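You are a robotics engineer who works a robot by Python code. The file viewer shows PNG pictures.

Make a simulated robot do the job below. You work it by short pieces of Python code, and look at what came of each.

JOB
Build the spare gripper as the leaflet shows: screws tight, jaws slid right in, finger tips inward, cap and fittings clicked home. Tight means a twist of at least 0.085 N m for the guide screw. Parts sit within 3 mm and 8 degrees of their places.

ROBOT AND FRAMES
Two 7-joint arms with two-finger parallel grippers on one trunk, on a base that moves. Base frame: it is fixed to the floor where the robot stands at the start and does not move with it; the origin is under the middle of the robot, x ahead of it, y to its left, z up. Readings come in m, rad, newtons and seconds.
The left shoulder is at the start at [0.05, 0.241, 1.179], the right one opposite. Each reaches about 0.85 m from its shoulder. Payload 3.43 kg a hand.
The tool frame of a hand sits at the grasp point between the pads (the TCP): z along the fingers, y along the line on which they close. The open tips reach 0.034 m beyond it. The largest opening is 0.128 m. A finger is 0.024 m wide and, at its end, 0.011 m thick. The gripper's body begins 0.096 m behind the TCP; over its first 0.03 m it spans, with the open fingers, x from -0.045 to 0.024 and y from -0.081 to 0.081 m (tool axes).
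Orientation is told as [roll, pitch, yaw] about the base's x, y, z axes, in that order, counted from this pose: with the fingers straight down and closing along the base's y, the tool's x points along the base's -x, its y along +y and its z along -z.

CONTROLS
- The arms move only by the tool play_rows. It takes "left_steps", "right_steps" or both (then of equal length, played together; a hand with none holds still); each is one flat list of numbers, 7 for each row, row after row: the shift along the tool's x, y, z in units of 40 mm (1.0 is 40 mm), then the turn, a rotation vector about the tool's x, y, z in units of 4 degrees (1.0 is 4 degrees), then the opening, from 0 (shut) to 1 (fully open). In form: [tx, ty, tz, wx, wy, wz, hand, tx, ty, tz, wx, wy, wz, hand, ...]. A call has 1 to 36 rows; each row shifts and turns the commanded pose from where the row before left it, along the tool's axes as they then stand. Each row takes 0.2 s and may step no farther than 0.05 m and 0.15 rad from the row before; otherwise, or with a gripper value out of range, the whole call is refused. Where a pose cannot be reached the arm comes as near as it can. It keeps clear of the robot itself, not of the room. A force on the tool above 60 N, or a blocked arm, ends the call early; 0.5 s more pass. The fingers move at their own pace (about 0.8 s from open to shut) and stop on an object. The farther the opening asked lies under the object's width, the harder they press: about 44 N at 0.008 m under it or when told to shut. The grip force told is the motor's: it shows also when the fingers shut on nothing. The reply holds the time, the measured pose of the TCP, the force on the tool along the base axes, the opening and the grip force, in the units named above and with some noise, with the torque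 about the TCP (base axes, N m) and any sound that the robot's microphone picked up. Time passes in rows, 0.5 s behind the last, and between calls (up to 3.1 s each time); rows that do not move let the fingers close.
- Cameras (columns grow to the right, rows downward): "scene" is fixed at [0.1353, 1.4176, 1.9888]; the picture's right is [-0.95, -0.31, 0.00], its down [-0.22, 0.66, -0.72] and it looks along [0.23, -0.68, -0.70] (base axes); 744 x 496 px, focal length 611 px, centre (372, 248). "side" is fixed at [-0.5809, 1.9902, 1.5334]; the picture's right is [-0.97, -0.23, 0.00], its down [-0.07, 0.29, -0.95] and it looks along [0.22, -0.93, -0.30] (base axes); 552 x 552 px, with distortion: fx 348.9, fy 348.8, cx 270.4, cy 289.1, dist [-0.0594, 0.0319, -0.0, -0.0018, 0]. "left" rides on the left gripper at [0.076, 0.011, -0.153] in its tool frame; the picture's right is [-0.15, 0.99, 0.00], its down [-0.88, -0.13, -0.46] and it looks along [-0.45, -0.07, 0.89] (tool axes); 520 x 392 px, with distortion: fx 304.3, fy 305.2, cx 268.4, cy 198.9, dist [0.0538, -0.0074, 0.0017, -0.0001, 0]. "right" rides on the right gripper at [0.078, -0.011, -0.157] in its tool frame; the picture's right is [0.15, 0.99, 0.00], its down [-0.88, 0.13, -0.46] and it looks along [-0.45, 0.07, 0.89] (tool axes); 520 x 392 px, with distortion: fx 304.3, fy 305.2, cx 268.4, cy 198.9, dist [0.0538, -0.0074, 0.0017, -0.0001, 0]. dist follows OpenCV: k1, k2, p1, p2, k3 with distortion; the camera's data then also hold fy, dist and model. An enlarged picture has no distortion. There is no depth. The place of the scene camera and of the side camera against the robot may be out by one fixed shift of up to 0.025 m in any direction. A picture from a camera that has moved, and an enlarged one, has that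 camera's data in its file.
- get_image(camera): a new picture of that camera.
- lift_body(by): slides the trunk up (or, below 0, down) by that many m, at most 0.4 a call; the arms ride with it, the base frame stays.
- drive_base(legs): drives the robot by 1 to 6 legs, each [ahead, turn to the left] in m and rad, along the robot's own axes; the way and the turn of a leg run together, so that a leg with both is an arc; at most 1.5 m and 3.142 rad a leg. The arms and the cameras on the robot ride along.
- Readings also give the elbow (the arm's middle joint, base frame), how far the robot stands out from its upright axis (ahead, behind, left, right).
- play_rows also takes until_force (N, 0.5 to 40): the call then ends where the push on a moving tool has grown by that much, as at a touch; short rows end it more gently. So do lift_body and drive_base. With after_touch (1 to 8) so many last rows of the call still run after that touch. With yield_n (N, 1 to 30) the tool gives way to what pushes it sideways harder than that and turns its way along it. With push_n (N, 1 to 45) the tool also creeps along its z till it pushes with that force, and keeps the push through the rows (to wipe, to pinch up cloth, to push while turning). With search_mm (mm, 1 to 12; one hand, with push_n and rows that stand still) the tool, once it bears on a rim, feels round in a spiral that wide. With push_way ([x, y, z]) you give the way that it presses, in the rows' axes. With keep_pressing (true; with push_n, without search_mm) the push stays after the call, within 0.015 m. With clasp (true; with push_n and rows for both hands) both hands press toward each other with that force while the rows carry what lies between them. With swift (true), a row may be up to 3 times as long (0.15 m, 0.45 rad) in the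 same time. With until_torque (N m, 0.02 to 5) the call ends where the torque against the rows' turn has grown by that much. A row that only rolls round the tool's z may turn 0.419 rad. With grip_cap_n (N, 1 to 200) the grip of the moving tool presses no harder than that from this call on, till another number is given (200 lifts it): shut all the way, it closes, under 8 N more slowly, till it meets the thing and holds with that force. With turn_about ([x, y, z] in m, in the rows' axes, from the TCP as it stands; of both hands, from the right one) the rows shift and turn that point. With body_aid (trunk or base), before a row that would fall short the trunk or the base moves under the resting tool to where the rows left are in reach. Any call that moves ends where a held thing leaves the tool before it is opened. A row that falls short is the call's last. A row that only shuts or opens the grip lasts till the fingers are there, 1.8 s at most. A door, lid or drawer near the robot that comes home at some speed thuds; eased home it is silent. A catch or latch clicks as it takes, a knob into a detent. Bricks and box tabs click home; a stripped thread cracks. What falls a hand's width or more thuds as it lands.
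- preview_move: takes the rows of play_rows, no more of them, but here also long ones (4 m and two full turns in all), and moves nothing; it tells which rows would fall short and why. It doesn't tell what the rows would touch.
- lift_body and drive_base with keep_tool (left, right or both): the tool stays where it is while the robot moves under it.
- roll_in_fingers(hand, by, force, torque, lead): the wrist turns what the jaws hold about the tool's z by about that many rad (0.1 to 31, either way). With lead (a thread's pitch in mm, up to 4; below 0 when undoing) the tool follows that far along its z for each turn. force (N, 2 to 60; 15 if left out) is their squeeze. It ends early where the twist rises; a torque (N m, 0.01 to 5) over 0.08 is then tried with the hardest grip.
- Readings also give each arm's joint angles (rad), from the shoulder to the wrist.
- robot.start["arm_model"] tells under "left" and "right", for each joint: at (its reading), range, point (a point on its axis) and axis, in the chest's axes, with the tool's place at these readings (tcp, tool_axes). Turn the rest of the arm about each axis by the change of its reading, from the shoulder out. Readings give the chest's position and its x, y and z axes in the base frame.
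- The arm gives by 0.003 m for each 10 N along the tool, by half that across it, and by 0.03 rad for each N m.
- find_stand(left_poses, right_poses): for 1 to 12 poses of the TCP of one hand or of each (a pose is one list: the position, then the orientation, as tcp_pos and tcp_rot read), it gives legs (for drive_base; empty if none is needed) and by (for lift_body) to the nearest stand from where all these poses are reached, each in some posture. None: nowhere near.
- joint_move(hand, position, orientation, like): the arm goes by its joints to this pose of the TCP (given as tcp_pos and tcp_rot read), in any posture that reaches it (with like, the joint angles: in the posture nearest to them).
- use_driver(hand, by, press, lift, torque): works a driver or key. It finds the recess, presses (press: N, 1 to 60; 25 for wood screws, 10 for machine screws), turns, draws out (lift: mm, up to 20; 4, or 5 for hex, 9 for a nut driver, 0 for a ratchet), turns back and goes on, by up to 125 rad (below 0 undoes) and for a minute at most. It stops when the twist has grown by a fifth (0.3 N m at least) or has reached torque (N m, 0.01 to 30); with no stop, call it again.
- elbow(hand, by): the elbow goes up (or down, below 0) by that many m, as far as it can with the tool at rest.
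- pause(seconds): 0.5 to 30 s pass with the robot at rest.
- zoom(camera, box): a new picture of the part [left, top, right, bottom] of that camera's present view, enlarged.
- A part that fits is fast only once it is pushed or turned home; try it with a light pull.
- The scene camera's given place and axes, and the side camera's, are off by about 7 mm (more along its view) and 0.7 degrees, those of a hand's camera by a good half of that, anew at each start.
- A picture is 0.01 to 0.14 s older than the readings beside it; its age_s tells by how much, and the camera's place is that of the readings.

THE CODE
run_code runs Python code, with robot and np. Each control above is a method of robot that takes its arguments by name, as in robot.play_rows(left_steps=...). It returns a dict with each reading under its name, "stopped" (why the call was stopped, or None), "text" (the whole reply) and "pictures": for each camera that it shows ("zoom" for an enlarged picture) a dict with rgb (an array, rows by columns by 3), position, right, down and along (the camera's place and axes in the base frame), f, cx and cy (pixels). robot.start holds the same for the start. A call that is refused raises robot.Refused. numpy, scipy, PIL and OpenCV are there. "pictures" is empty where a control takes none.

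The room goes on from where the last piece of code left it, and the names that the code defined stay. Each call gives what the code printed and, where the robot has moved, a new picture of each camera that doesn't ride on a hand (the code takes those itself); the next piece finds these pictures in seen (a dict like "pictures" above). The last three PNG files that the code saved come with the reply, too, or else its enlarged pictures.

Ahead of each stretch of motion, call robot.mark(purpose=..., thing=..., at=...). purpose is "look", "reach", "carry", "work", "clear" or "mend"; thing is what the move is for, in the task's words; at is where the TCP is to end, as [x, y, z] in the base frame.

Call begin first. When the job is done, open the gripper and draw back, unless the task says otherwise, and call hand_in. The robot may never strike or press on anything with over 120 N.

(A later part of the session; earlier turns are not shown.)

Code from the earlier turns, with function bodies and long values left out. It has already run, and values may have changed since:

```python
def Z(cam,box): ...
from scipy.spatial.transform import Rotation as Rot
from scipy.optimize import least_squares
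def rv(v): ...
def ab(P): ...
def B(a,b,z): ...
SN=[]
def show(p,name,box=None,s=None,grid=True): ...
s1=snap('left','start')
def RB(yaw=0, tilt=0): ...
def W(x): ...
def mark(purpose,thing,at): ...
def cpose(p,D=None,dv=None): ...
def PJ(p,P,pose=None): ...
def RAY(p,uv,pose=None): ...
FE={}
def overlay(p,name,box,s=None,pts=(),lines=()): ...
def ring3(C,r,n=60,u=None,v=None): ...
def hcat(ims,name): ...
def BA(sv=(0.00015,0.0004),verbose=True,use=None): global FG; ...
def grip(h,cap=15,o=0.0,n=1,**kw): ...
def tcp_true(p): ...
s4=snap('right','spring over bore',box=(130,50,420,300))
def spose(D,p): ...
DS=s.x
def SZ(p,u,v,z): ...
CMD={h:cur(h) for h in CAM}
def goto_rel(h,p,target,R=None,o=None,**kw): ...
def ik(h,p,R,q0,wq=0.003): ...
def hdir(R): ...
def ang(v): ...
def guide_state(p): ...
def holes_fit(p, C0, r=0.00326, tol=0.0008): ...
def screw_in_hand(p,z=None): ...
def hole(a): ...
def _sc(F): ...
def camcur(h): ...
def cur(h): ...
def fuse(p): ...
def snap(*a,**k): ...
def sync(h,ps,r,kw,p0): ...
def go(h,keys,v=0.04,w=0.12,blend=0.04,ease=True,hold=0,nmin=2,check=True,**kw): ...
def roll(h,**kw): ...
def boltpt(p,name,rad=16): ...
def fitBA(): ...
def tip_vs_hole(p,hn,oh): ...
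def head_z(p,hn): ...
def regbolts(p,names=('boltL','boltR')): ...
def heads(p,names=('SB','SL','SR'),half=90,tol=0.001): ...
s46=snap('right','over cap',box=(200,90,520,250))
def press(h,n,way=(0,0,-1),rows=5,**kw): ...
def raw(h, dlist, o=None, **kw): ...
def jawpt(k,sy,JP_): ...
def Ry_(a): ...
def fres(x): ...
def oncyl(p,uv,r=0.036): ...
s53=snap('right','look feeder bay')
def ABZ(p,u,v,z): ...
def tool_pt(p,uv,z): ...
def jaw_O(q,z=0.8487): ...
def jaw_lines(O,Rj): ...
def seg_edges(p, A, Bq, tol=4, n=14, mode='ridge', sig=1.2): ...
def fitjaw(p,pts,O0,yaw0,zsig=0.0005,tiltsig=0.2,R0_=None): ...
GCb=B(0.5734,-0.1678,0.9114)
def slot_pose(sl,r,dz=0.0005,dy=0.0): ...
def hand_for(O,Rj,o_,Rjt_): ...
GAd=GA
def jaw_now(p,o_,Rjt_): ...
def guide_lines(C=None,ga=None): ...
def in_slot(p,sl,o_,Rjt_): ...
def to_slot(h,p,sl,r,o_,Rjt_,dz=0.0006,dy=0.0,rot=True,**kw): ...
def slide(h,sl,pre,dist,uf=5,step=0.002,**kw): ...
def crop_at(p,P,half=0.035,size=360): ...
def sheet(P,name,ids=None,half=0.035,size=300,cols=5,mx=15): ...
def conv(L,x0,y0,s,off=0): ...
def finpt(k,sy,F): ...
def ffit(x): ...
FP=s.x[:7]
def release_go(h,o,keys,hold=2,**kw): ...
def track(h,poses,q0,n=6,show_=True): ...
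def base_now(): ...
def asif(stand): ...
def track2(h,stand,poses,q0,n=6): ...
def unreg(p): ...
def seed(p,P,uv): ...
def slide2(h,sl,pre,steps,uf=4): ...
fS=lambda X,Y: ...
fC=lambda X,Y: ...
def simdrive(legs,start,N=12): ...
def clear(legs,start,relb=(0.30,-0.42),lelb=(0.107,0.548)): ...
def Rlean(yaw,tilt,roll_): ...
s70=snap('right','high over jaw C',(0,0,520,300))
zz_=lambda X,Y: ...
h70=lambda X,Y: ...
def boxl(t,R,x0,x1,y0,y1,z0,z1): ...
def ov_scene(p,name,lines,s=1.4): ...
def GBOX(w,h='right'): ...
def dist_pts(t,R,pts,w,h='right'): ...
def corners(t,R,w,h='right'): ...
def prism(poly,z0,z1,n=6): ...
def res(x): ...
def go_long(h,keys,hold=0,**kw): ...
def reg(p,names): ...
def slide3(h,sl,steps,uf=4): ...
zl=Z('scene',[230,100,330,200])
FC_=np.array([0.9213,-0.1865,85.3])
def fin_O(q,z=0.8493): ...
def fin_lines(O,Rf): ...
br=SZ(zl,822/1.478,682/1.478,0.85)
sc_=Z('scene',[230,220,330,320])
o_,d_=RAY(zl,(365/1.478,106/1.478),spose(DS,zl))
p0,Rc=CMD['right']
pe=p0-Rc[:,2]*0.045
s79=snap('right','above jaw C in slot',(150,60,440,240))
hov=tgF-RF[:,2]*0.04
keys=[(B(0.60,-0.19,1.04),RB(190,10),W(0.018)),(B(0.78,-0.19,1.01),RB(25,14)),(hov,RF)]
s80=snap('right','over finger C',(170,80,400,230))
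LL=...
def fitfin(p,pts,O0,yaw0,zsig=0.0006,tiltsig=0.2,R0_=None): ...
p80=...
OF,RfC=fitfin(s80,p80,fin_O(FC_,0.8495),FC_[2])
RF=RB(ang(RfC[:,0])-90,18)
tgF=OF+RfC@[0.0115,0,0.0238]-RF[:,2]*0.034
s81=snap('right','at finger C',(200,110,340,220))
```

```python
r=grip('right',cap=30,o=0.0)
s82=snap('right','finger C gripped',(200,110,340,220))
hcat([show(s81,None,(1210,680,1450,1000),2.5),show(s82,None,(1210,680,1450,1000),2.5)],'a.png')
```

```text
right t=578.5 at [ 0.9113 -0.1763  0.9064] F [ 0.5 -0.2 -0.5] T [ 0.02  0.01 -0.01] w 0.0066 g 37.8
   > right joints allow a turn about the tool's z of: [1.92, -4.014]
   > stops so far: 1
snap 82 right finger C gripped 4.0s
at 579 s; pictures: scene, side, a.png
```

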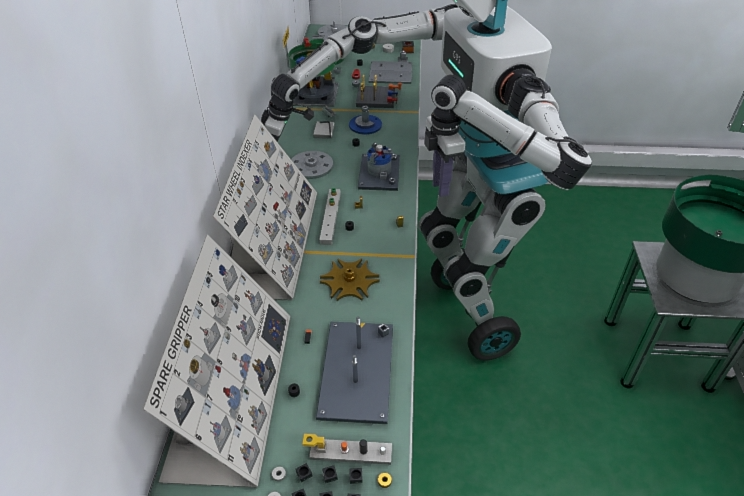

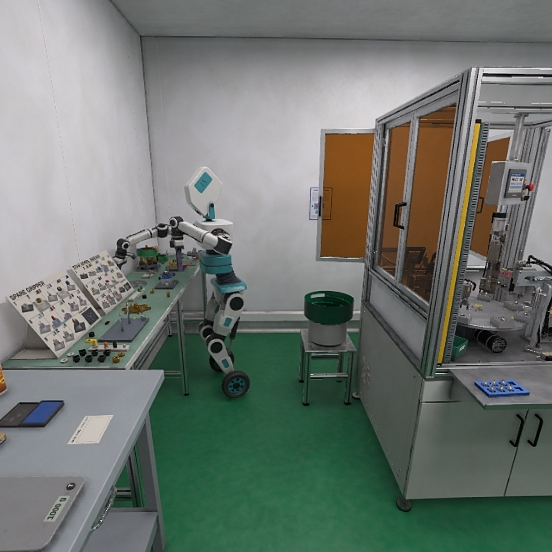

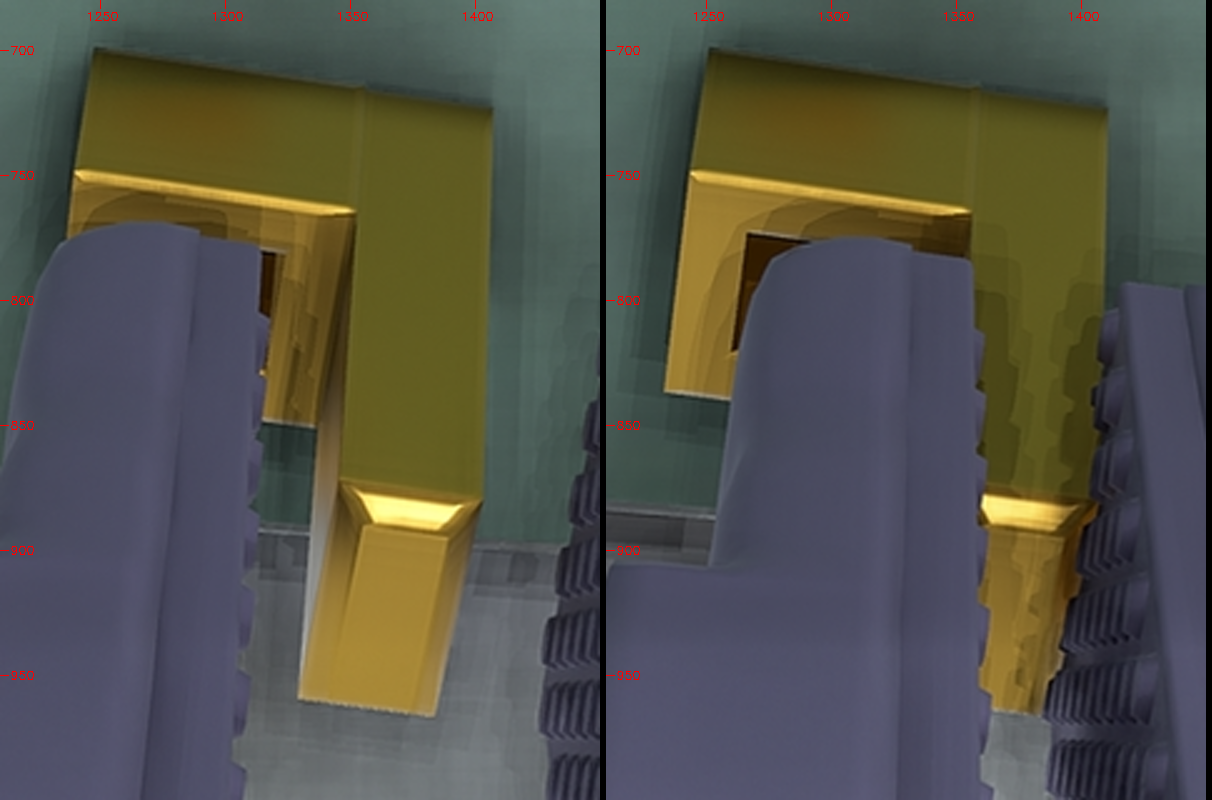

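```python
p81=conv([('ob',1,95,48),('ib',1,493,108),('ot',1,74,170),('mt',1,356,212),('u0',1,340,482),('u1',1,484,501),('u0',-1,298,699),('u1',-1,435,716)],1210,680,2.5)
O81,R81=fitfin(s81,p81,np.r_[OF[:2],0.8498],85.5)
p82=conv([('ob',1,710,48),('ib',1,1108,108),('ot',1,689,171),('ot',-1,665,392),('ho',1,747,233),('u1',1,1099,501)],1210,680,2.5,606)
O82,R82=fitfin(s82,p82,np.r_[OF[:2],O81[2]],85.5,zsig=0.0003)
t_,R_=tcp_true(s82);ofC=R_.T@(O82-t_);RfC_=R_.T@R82;print(np.round(ofC*1000,2))
# jaws from s79
seed(s79,FE['SL'][:3],(1489.5,634));heads(s79,('SL','SB'),tol=0.0012);BA(sv=(0.0006,0.0006),verbose=False)
LL=[]
for sl in (60,-60,180): LL+=jaw_lines(*slot_pose(sl,0.0302,0.0))[2:]
overlay(s79,'b.png',(1280,540,1800,1000),lines=LL)
O,Rj=slot_pose(-60,0.0303,0.0199+0.0101+0.006);tp,Rh=hand_for(O,Rj,ofC,RfC_)
p0,Rc=CMD['right']
keys=[(p0-Rc[:,2]*0.06+[0,0,0.02],Rc),(tp+B(0.05,0,0.035),Rh),(tp,Rh)]
mark('carry','finger',tp-[0,0,0.016])
r=go('right',keys,blend=0.04,hold=4)
s83=snap('right','finger C over stub',(150,60,440,240))
On,Rn_=jaw_now(s83,ofC,RfC_)
overlay(s83,'a.png',(1100,560,1750,1050),lines=fin_lines(On,Rn_)+jaw_lines(*slot_pose(-60,0.0303,0))+[ring3(FE[n][:3],FE[n][3]) for n in ('SB','SL','SR')])
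```

```text
O [ 0.9204 -0.1882  0.8498] yaw 85.20 tilt [0.07 0.04] res [-0.7  0.2  0.3 -0.2  0.1  0.4  0.9  0.1  0.1 -0.4 -0.2 -0.   0.1 -0.2 -0.5  0.3]
O [ 0.9213 -0.1884  0.8498] yaw 85.33 tilt [ 0.   -0.12] res [-0.7  0.5  0.5 -0.2  0.1  0.3 -0.5 -0.4  0.4 -0.2  0.2 -0. ]
[  7.3  -11.57  57.2 ]
SL        s79 [ 0.5594 -0.1443  0.931 ] r 4.70 rms 0.02 n 60
SB        s79 [ 0.6015 -0.1687  0.931 ] r 4.72 rms 0.03 n 60
cost 103.2 FG [ 0.72 11.75 33.92] tips rms 0.65
left [ -2.95  -0.02 -13.22   5.75  -1.25  -6.6 ] sd [0.25 0.35 0.4  1.33 1.05 0.69]
right [-2.82 -0.54  1.24 -1.53 -3.27 -0.67] sd [0.17 0.26 0.38 0.76 0.75 0.63]
right t=582.2 at [ 0.5743 -0.1886  1.0052] err mm [1.2 1.  1.2] deg [ 0.03  0.13 -0.22] F [ 0.1 -0.7 -0.7] T [ 0.01 -0.03  0.05] w 0.0066 g 38.0
   > right joints allow a turn about the tool's z of: [1.396, -4.538]
   > stops so far: 1
snap 83 right finger C over stub 9.0s
at 582 s; pictures: scene, side, b.png, a.png
```

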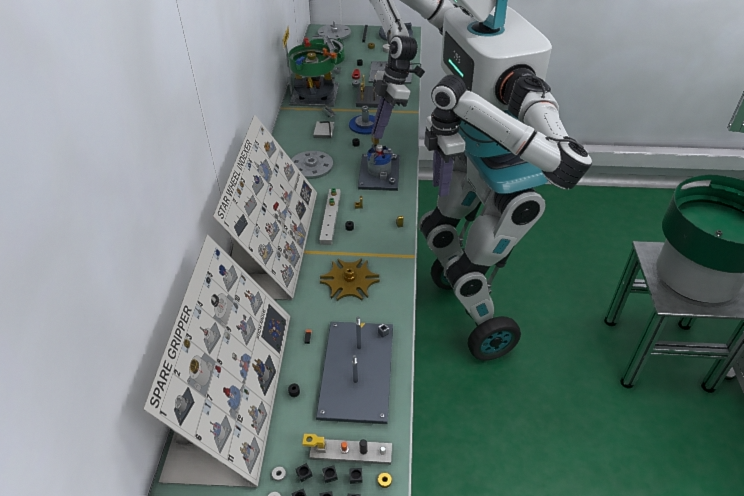

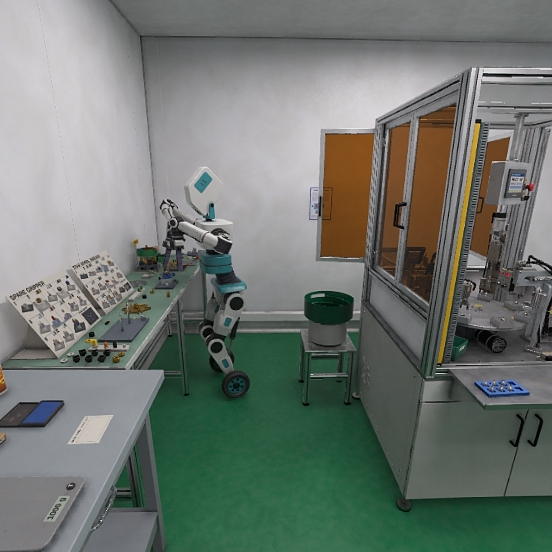

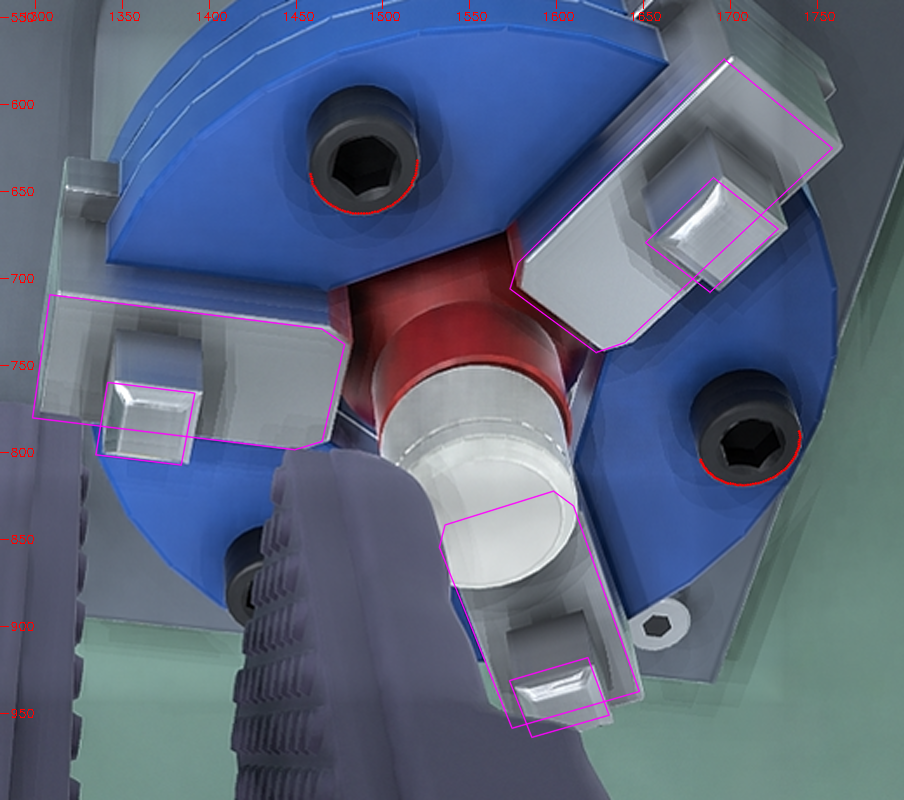

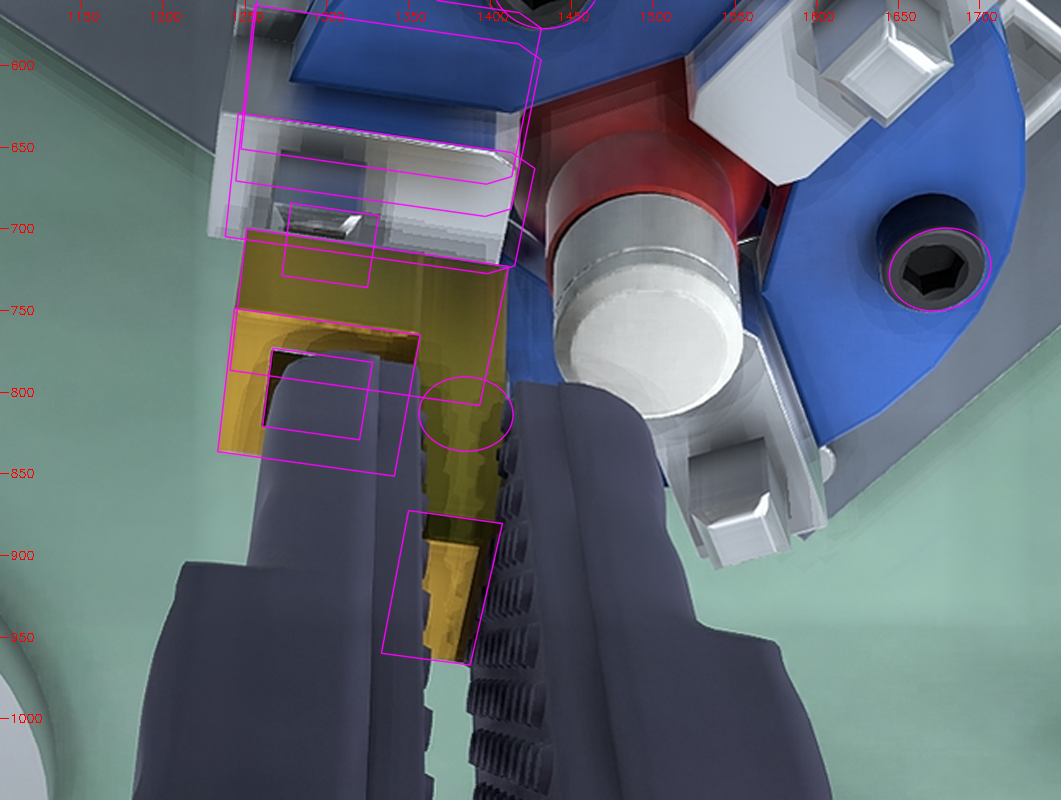

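```python
seed(s83,FE['SL'][:3],(1672,724));heads(s83,('SL','SR'),tol=0.0012);BA(sv=(0.0006,0.0006),verbose=False)
pj=conv([('bo',1,223,113),('bo',-1,208,236),('so',1,274,203),('sn',1,363,214),('bc',1,498,151)],1100,560,800/490)
Oj,Rjj=fitjaw(s83,pj,slot_pose(-60,0.0308,0)[0],119.2,zsig=0.0002)
def rel_fin(p,Oj,Rjj,o_,Rt_):
    On,Rn_=jaw_now(p,o_,Rt_);q=Rjj.T@(On-Oj);print('finger rel. jaw mm',np.round(q*1000,2),'above stub top %.1f'%(q[2]*1000-30),'rot',np.round(np.degrees(Rot.from_matrix(Rjj.T@Rn_).as_rotvec()),2));return On,Rn_
print('jaw in slot',np.round(Ry_(-60+GAd+180).T@(Oj-GCb)*1000,2))
On,Rn_=rel_fin(s83,Oj,Rjj,ofC,RfC_)
overlay(s83,'a.png',(1190,590,1470,860),lines=fin_lines(On,Rn_)[:2]+jaw_lines(Oj,Rjj)[2:])
```

```text
SL        s83 [ 0.5597 -0.1441  0.9309] r 4.75 rms 0.03 n 60
SR        s83 [ 0.5597 -0.1925  0.931 ] r 4.70 rms 0.02 n 60
cost 104.4 FG [ 0.72 11.75 33.92] tips rms 0.65
left [ -2.96  -0.01 -13.22   5.76  -1.25  -6.59] sd [0.25 0.35 0.4  1.33 1.05 0.69]
right [-2.81 -0.55  1.24 -1.56 -3.26 -0.66] sd [0.17 0.25 0.38 0.76 0.75 0.63]
O [ 0.5886 -0.1949  0.9115] yaw 119.18 tilt [-0.01  0.05] res [-0.4 -0.5  1.2 -0.1  0.6 -0.4 -0.2  0.5 -1.3  0.4]
jaw in slot [-31.05  -0.03   0.08]
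finger rel. jaw mm [ 1.72 -1.37 36.96] above stub top 7.0 rot [ 0.11 -0.14 -0.19]
at 582 s; pictures: a.png
```

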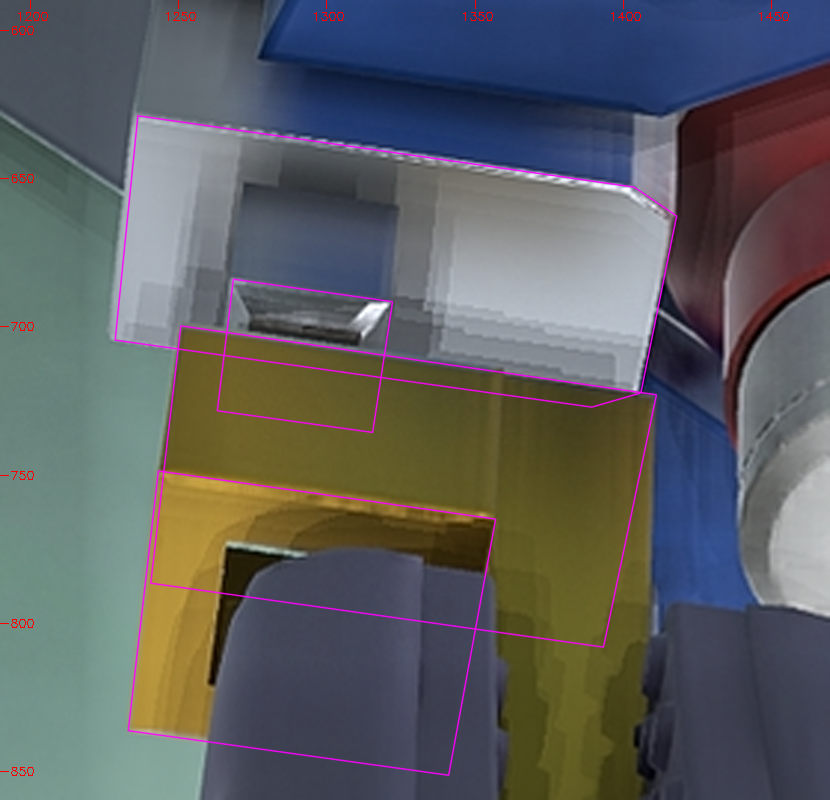

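```python
def lower(h,Rfr,steps,uf=4,**kw):
    dl=[Rfr@(np.array(s_ if hasattr(s_,'__len__') else (0,0,-s_),float)/1000) for s_ in steps]
    z0=cur(h)[0];r=raw(h,dl,until_force=uf,**kw)
    print('frame: moved',np.round(Rfr.T@(cur(h)[0]-z0)*1000,1),'F',np.round(Rfr.T@np.array(r[h+'_wrist_force']),1),'T',np.round(Rfr.T@np.array(r[h+'_ft_torque']),2));return r
r=lower('right',Rjj,[(-1.0,0.7,-2),(-0.5,0.4,-2),1.5]+[1.0]*4+[2]*3+[0.8]*6,uf=4)
s84=snap('right','finger C down',(150,60,440,240))
On,Rn_=rel_fin(s84,Oj,Rjj,ofC,RfC_)
overlay(s84,'a.png',(1100,560,1750,1050),lines=fin_lines(On,Rn_)[:2]+jaw_lines(Oj,Rjj)[2:])
show(Z('scene',[355,130,415,175]),'c.png',s=1.4)
```

```text
right t=585.5 at [ 0.5728 -0.1904  0.9888] F [0.8 0.1 0.9] T [ 0.    0.01 -0.02] w 0.0066 g 38.2
   > right joints allow a turn about the tool's z of: [2.094, -4.712]
   > stops so far: 1
   > stopped in row 14 (right hand): the force on the tool changed by as much as was asked; the commanded pose now lies on the row's line, as far along as the tool got
   STOPPED stopped in row 14 (right hand): the force on the tool changed by as much as was asked; the commanded pose now lies on the row's line, as far along as the tool got
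moved mm [ -1.5  -1.9 -16.5] mean force None
frame: moved [ -0.9   2.2 -16.5] F [-0.3 -0.8  0.9] T [ 0.01 -0.01 -0.02]
snap 84 right finger C down 11.4s
finger rel. jaw mm [ 0.21  0.92 20.58] above stub top -9.4 rot [ 0.18 -0.14 -0.25]
at 586 s; pictures: scene, side, a.png, c.png
```

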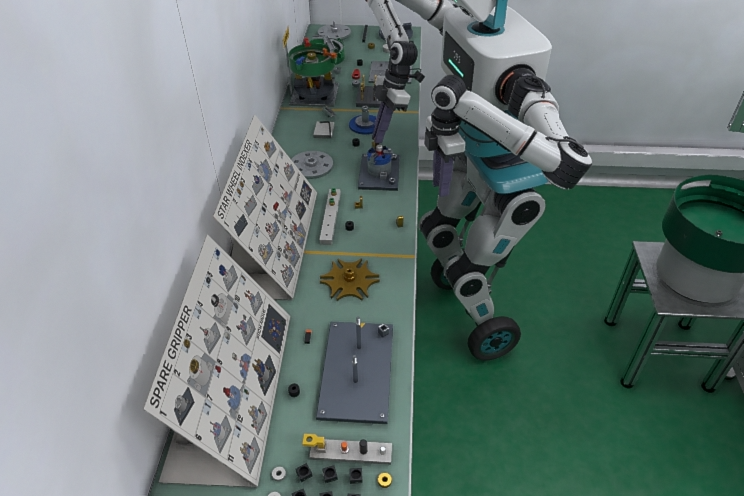

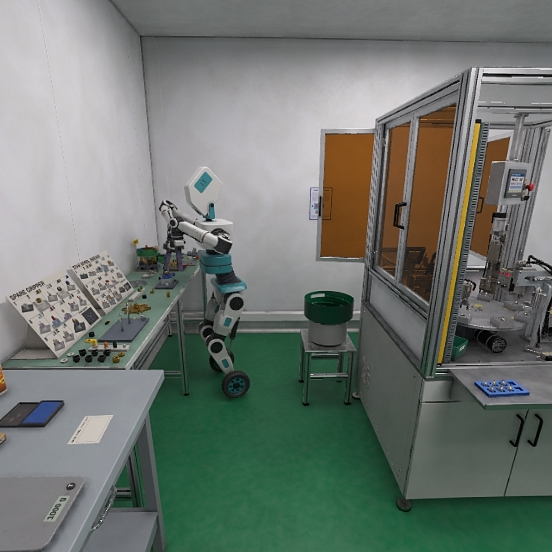

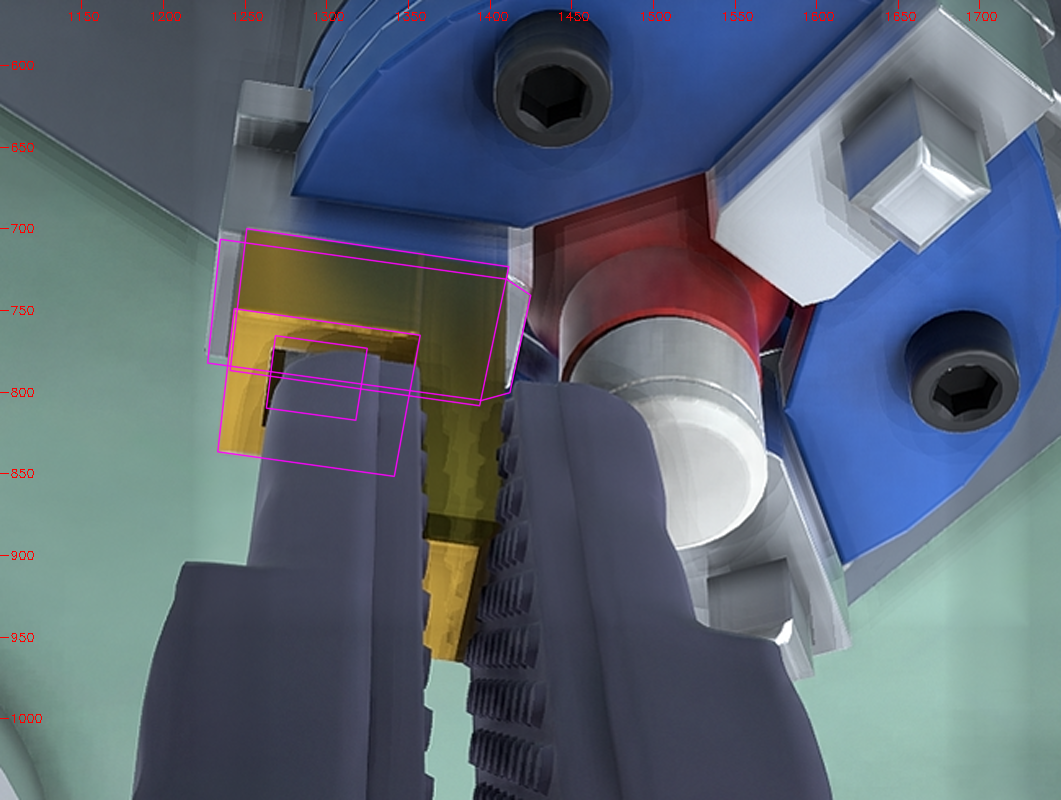

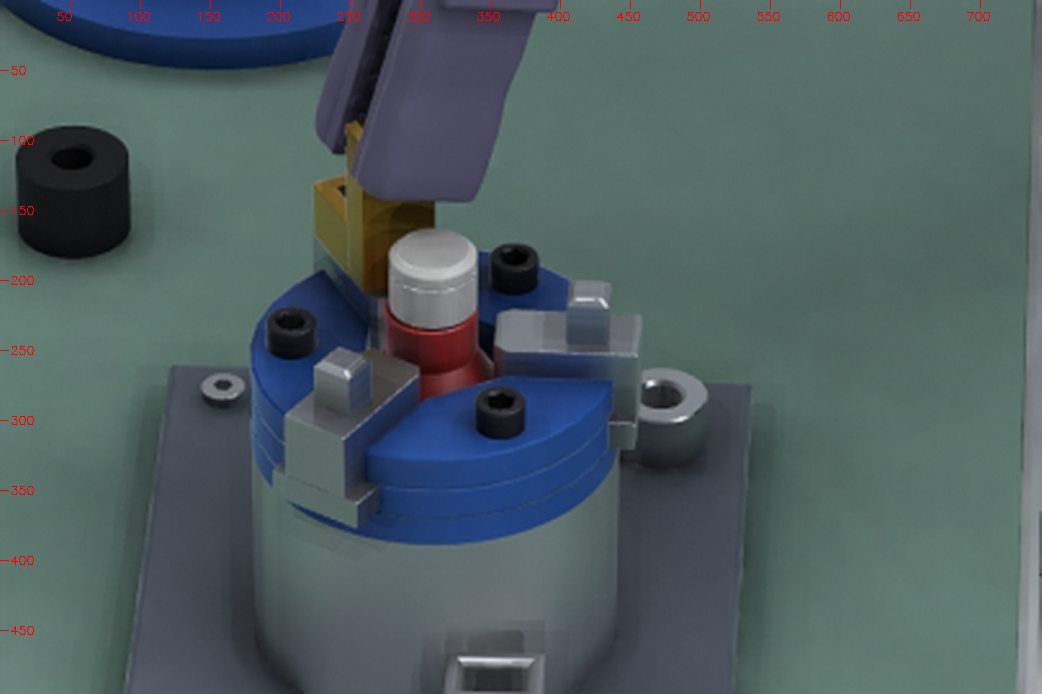

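```python
sheet(B(0.702,0.478,0.855),'a.png',half=0.028,size=500,cols=3,mx=3)
ids=[i for i in range(len(SN)) if crop_at(SN[i],B(0.560,-0.212,0.875)) is not None];print(ids)
sheet(B(0.560,-0.212,0.875),'b.png',ids=[4,5,13,14,21,28,33,36,52,57,62,68,69],half=0.018,size=320)
sheet(B(0.560,-0.124,0.875),'c.png',half=0.018,size=320,mx=20)
```

```text
1
[0, 2, 3, 4, 5, 9, 10, 13, 14, 18, 20, 21, 26, 27, 28, 29, 30, 33, 34, 35, 36, 39, 40, 41, 44, 45, 48, 49, 52, 57, 58, 59, 60, 61, 62, 66, 67, 68, 69, 75, 76, 77, 78, 79, 83, 84]
13
46
at 586 s; pictures: a.png, b.png, c.png
```

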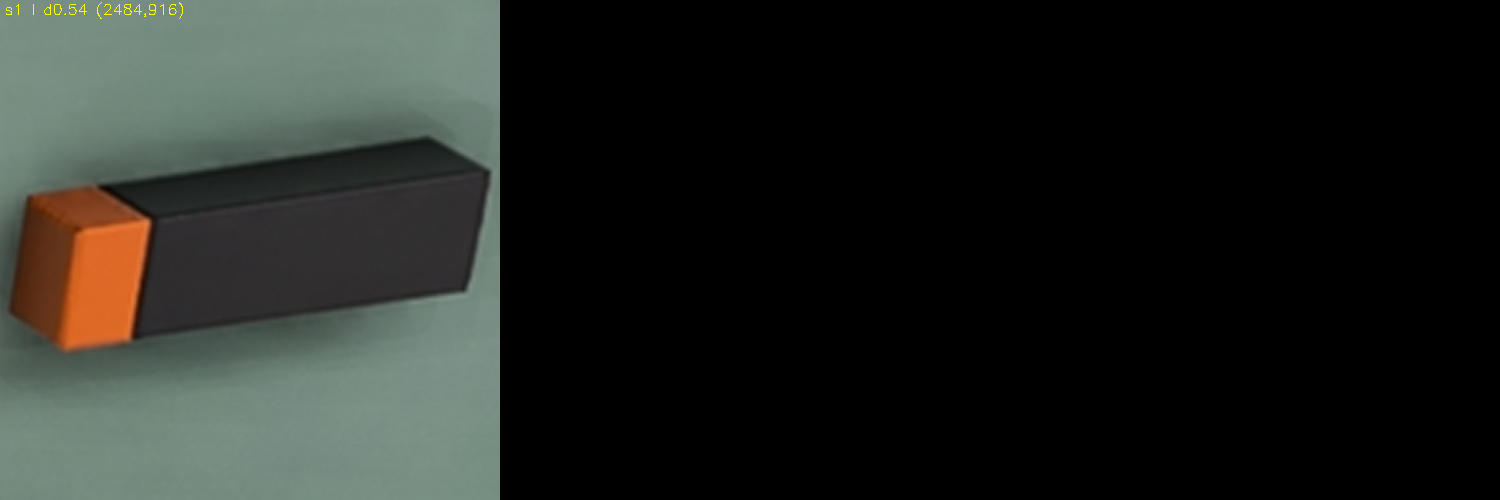

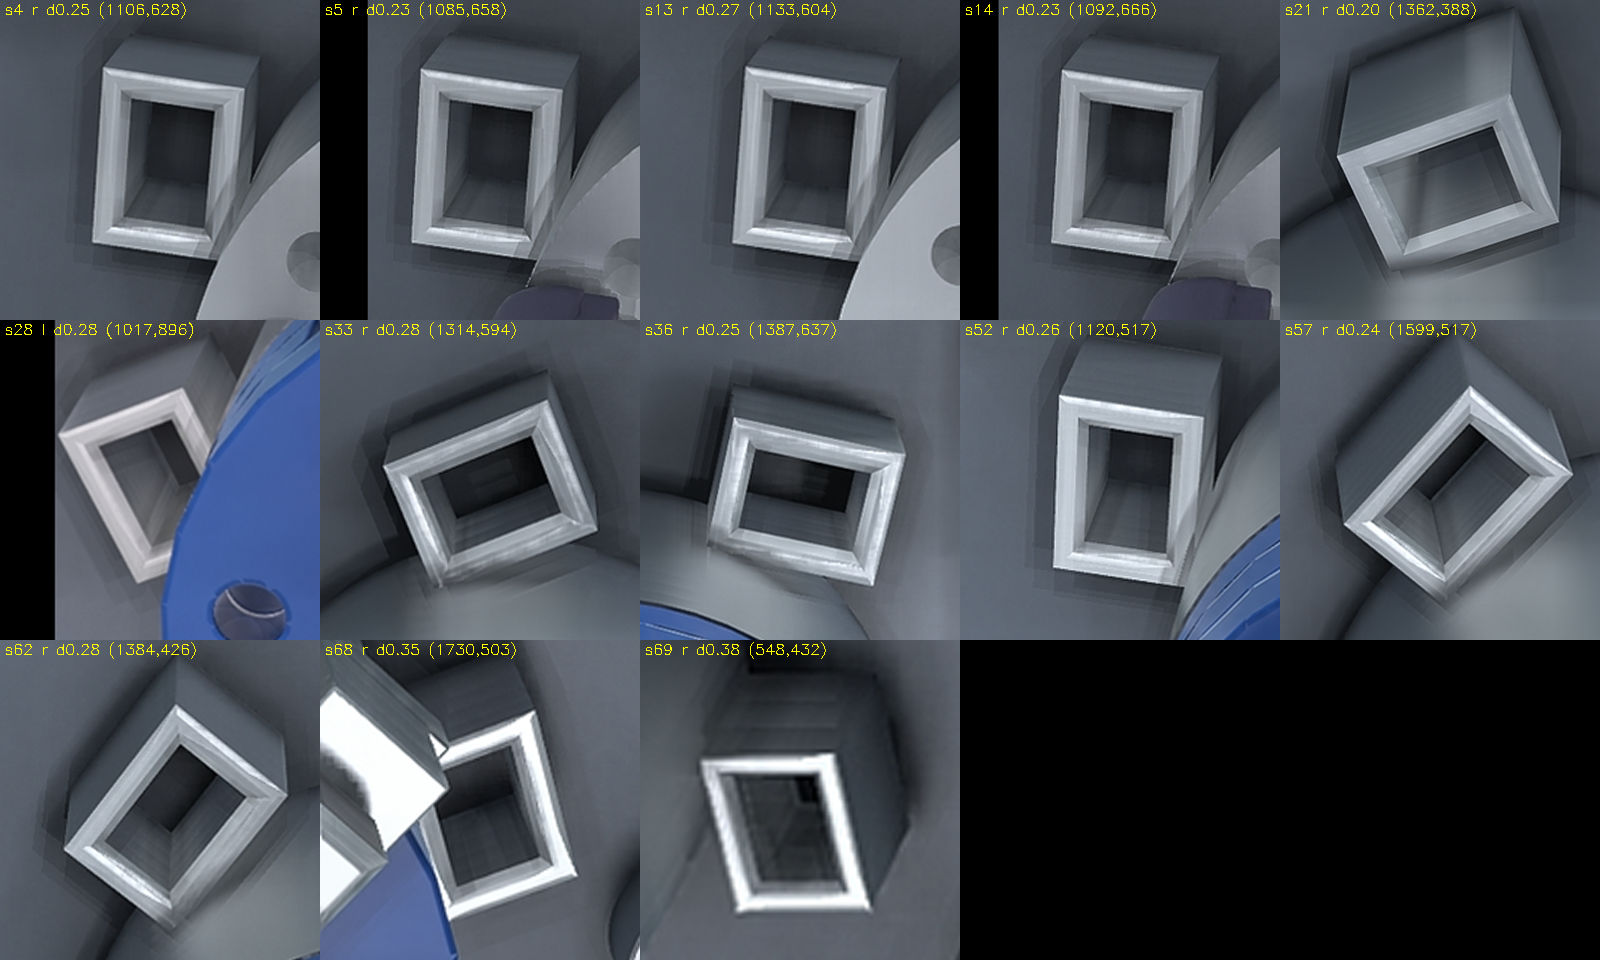

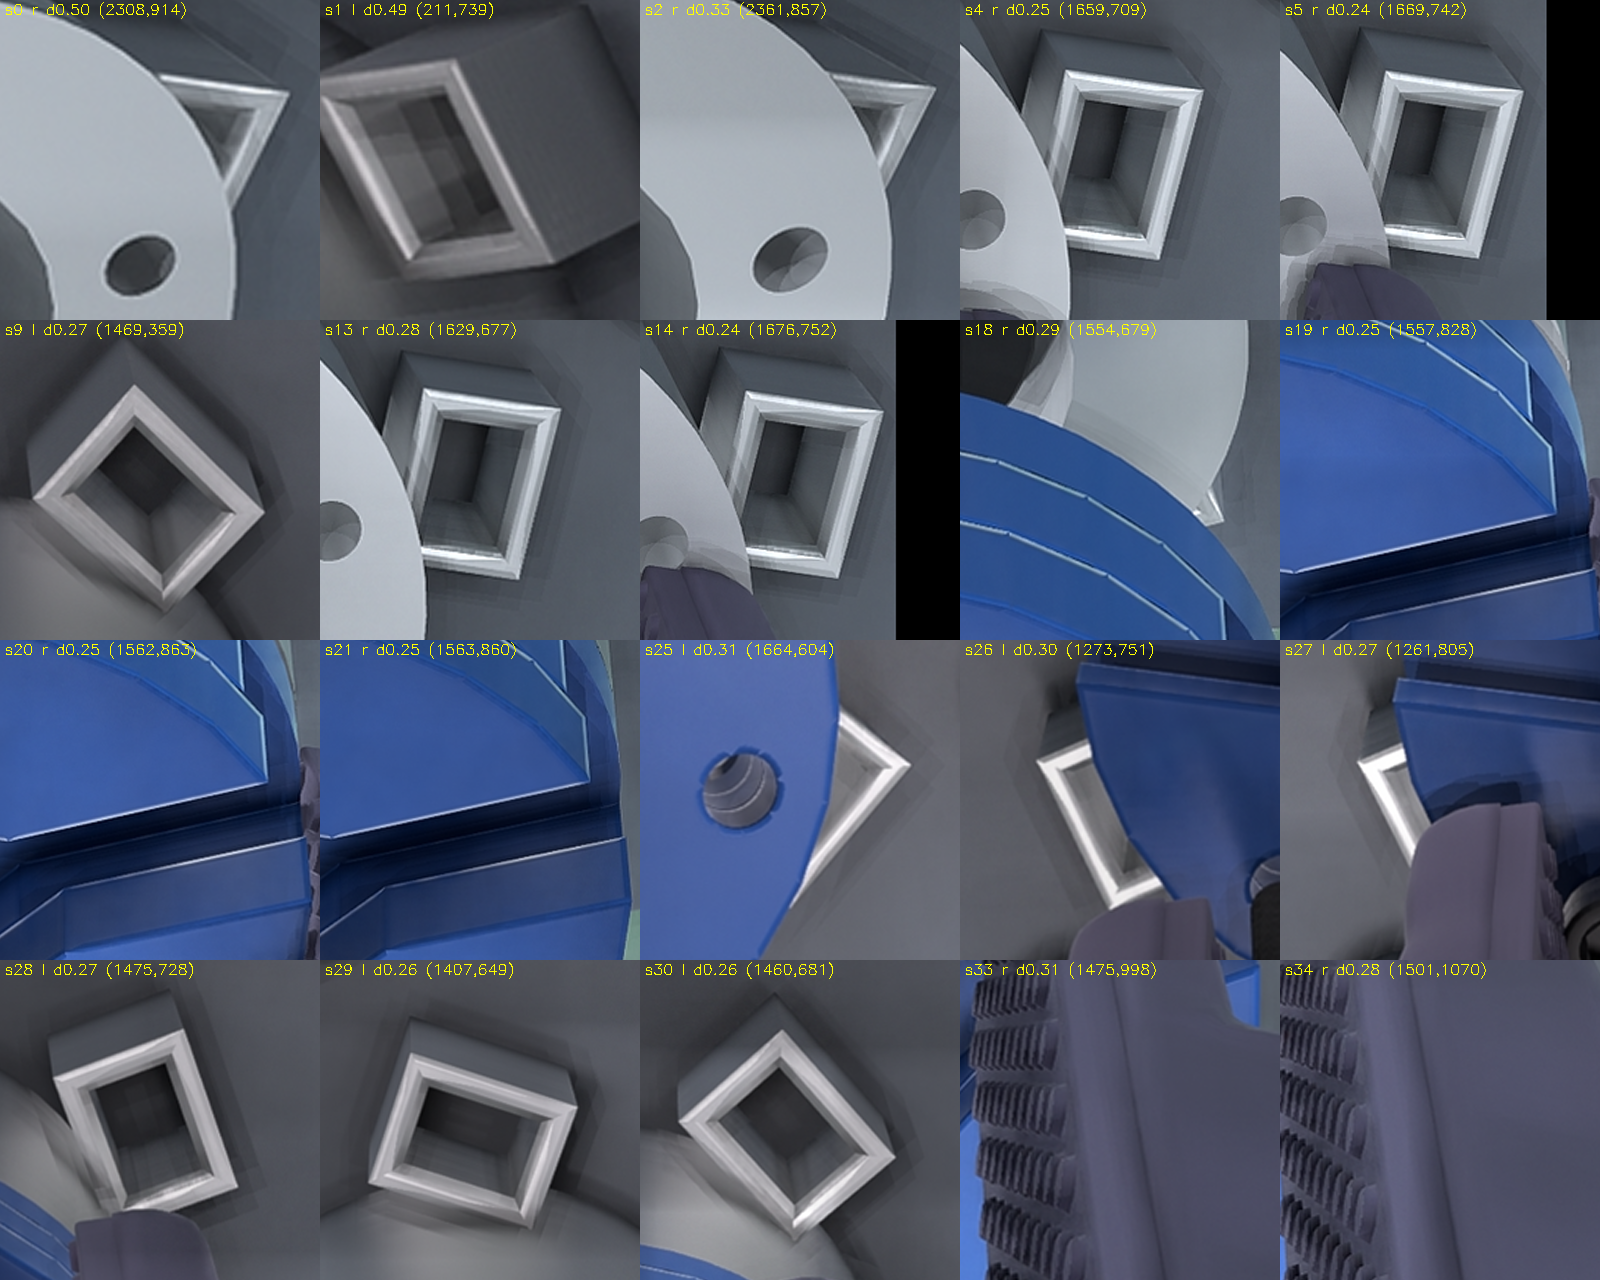

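```python
def uncrop(p,P,X,Y,half,size):
    q=PJ(p,P);d=np.linalg.norm(cpose(p)[0]-P);hp=half*p['f']/d
    return q+(np.array([X%size,Y%size])-size/2)*2*hp/size
SOCK={}
for nm,P_,obs in (('R',B(0.560,-0.212,0.875),{4:[(104,68),(244,88),(93,242)],21:[(1337,156),(1511,94),(1559,222),(1390,268)],33:[(384,465),(547,399),(598,531),(438,586)],36:[(734,416),(906,454),(873,585),(708,545)],57:[(1470,386),(1573,473),(1445,597),(1343,524)],52:[(1060,395),(1203,417),(1054,567)]}),
   ('L',B(0.560,-0.124,0.875),{4:[(1066,70),(1204,90),(1158,261)],9:[(134,385),(264,512),(165,608),(33,498)],28:[(55,1079),(184,1030),(238,1187)],29:[(412,1053),(577,1107),(530,1227),(369,1182)],30:[(782,1030),(895,1157),(793,1236),(679,1121)]})):
    UV=[(SN[i],uncrop(SN[i],P_,X,Y,0.018,320)) for i,L in obs.items() for X,Y in L]
    def res(x):
        Cs=np.array([B(*x[:3])+Ry_(x[5])@[sa*x[3],sb*x[4],0] for sa in (1,-1) for sb in (1,-1)]);out=[]
        for p_,uv_ in UV:
            e=PJ(p_,Cs)-uv_;out.append(e[np.argmin((e**2).sum(1))])
        return np.ravel(out)
    s=least_squares(res,np.r_[ab(P_)[:2],0.877,0.01,0.008,0],x_scale=[1e-3]*5+[1]);SOCK[nm]=s.x;print(nm,np.round(s.x,4),'rms',s.fun.std().round(2))
z_=SOCK['R'][2]
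print('inner top',[ABZ(s4,*uncrop(s4,B(0.560,-0.212,0.875),X,Y,0.018,320),z_) for X,Y in ((122,88),(224,101),(112,232),(212,243))])
# sensor 2
c70=lambda X,Y:(1230+(X-816+.5)/3-.5,90+(Y+.5)/3-.5)
show(s53,'a.png',(1200,1010,1300,1110))
for zt in (0.857,0.8595):
    print(zt,[ABZ(s70,*c70(X,Y),zt) for X,Y in ((1163,570),(1310,458),(1214,648),(1358,538),(916,172),(1060,55))])
P1=B(0.702,0.478,0.855);u1=lambda X,Y:uncrop(s1,P1,X,Y,0.028,500)
print('s1 bottom',[ABZ(s1,*u1(X,Y),0.8495) for X,Y in ((28,196),(9,312),(430,136))])
for zt in (0.8575,0.8595): print('s1 top',zt,[ABZ(s1,*u1(X,Y),zt) for X,Y in ((77,230),(64,351),(490,171),(467,291))])
```

```text
R [ 0.5593 -0.2108  0.879   0.0093  0.0072 -0.4744] rms 1.53
L [ 0.5595 -0.1256  0.8794  0.0093  0.0072  0.2294] rms 1.32
inner top [array([ 0.552, -0.216,  0.879]), array([ 0.5517, -0.2053,  0.879 ]), array([ 0.5675, -0.2161,  0.879 ]), array([ 0.5671, -0.2053,  0.879 ])]
0.857 [array([ 0.8484, -0.8051,  0.857 ]), array([ 0.8391, -0.7978,  0.857 ]), array([ 0.8521, -0.8003,  0.857 ]), array([ 0.8428, -0.7932,  0.857 ]), array([ 0.8306, -0.8273,  0.857 ]), array([ 0.8218, -0.8205,  0.857 ])]
0.8595 [array([ 0.848 , -0.8055,  0.8595]), array([ 0.8387, -0.7983,  0.8595]), array([ 0.8516, -0.8008,  0.8595]), array([ 0.8424, -0.7937,  0.8595]), array([ 0.8303, -0.8276,  0.8595]), array([ 0.8216, -0.8208,  0.8595])]
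s1 bottom [array([0.6968, 0.4613, 0.8495]), array([0.7084, 0.4616, 0.8495]), array([0.6956, 0.4958, 0.8495])]
s1 top 0.8575 [array([0.6965, 0.4606, 0.8575]), array([0.7086, 0.4616, 0.8575]), array([0.6956, 0.4955, 0.8575]), array([0.7074, 0.496 , 0.8575])]
s1 top 0.8595 [array([0.6955, 0.4592, 0.8595]), array([0.7075, 0.4602, 0.8595]), array([0.6945, 0.494 , 0.8595]), array([0.7063, 0.4945, 0.8595])]
at 586 s; pictures: a.png
```

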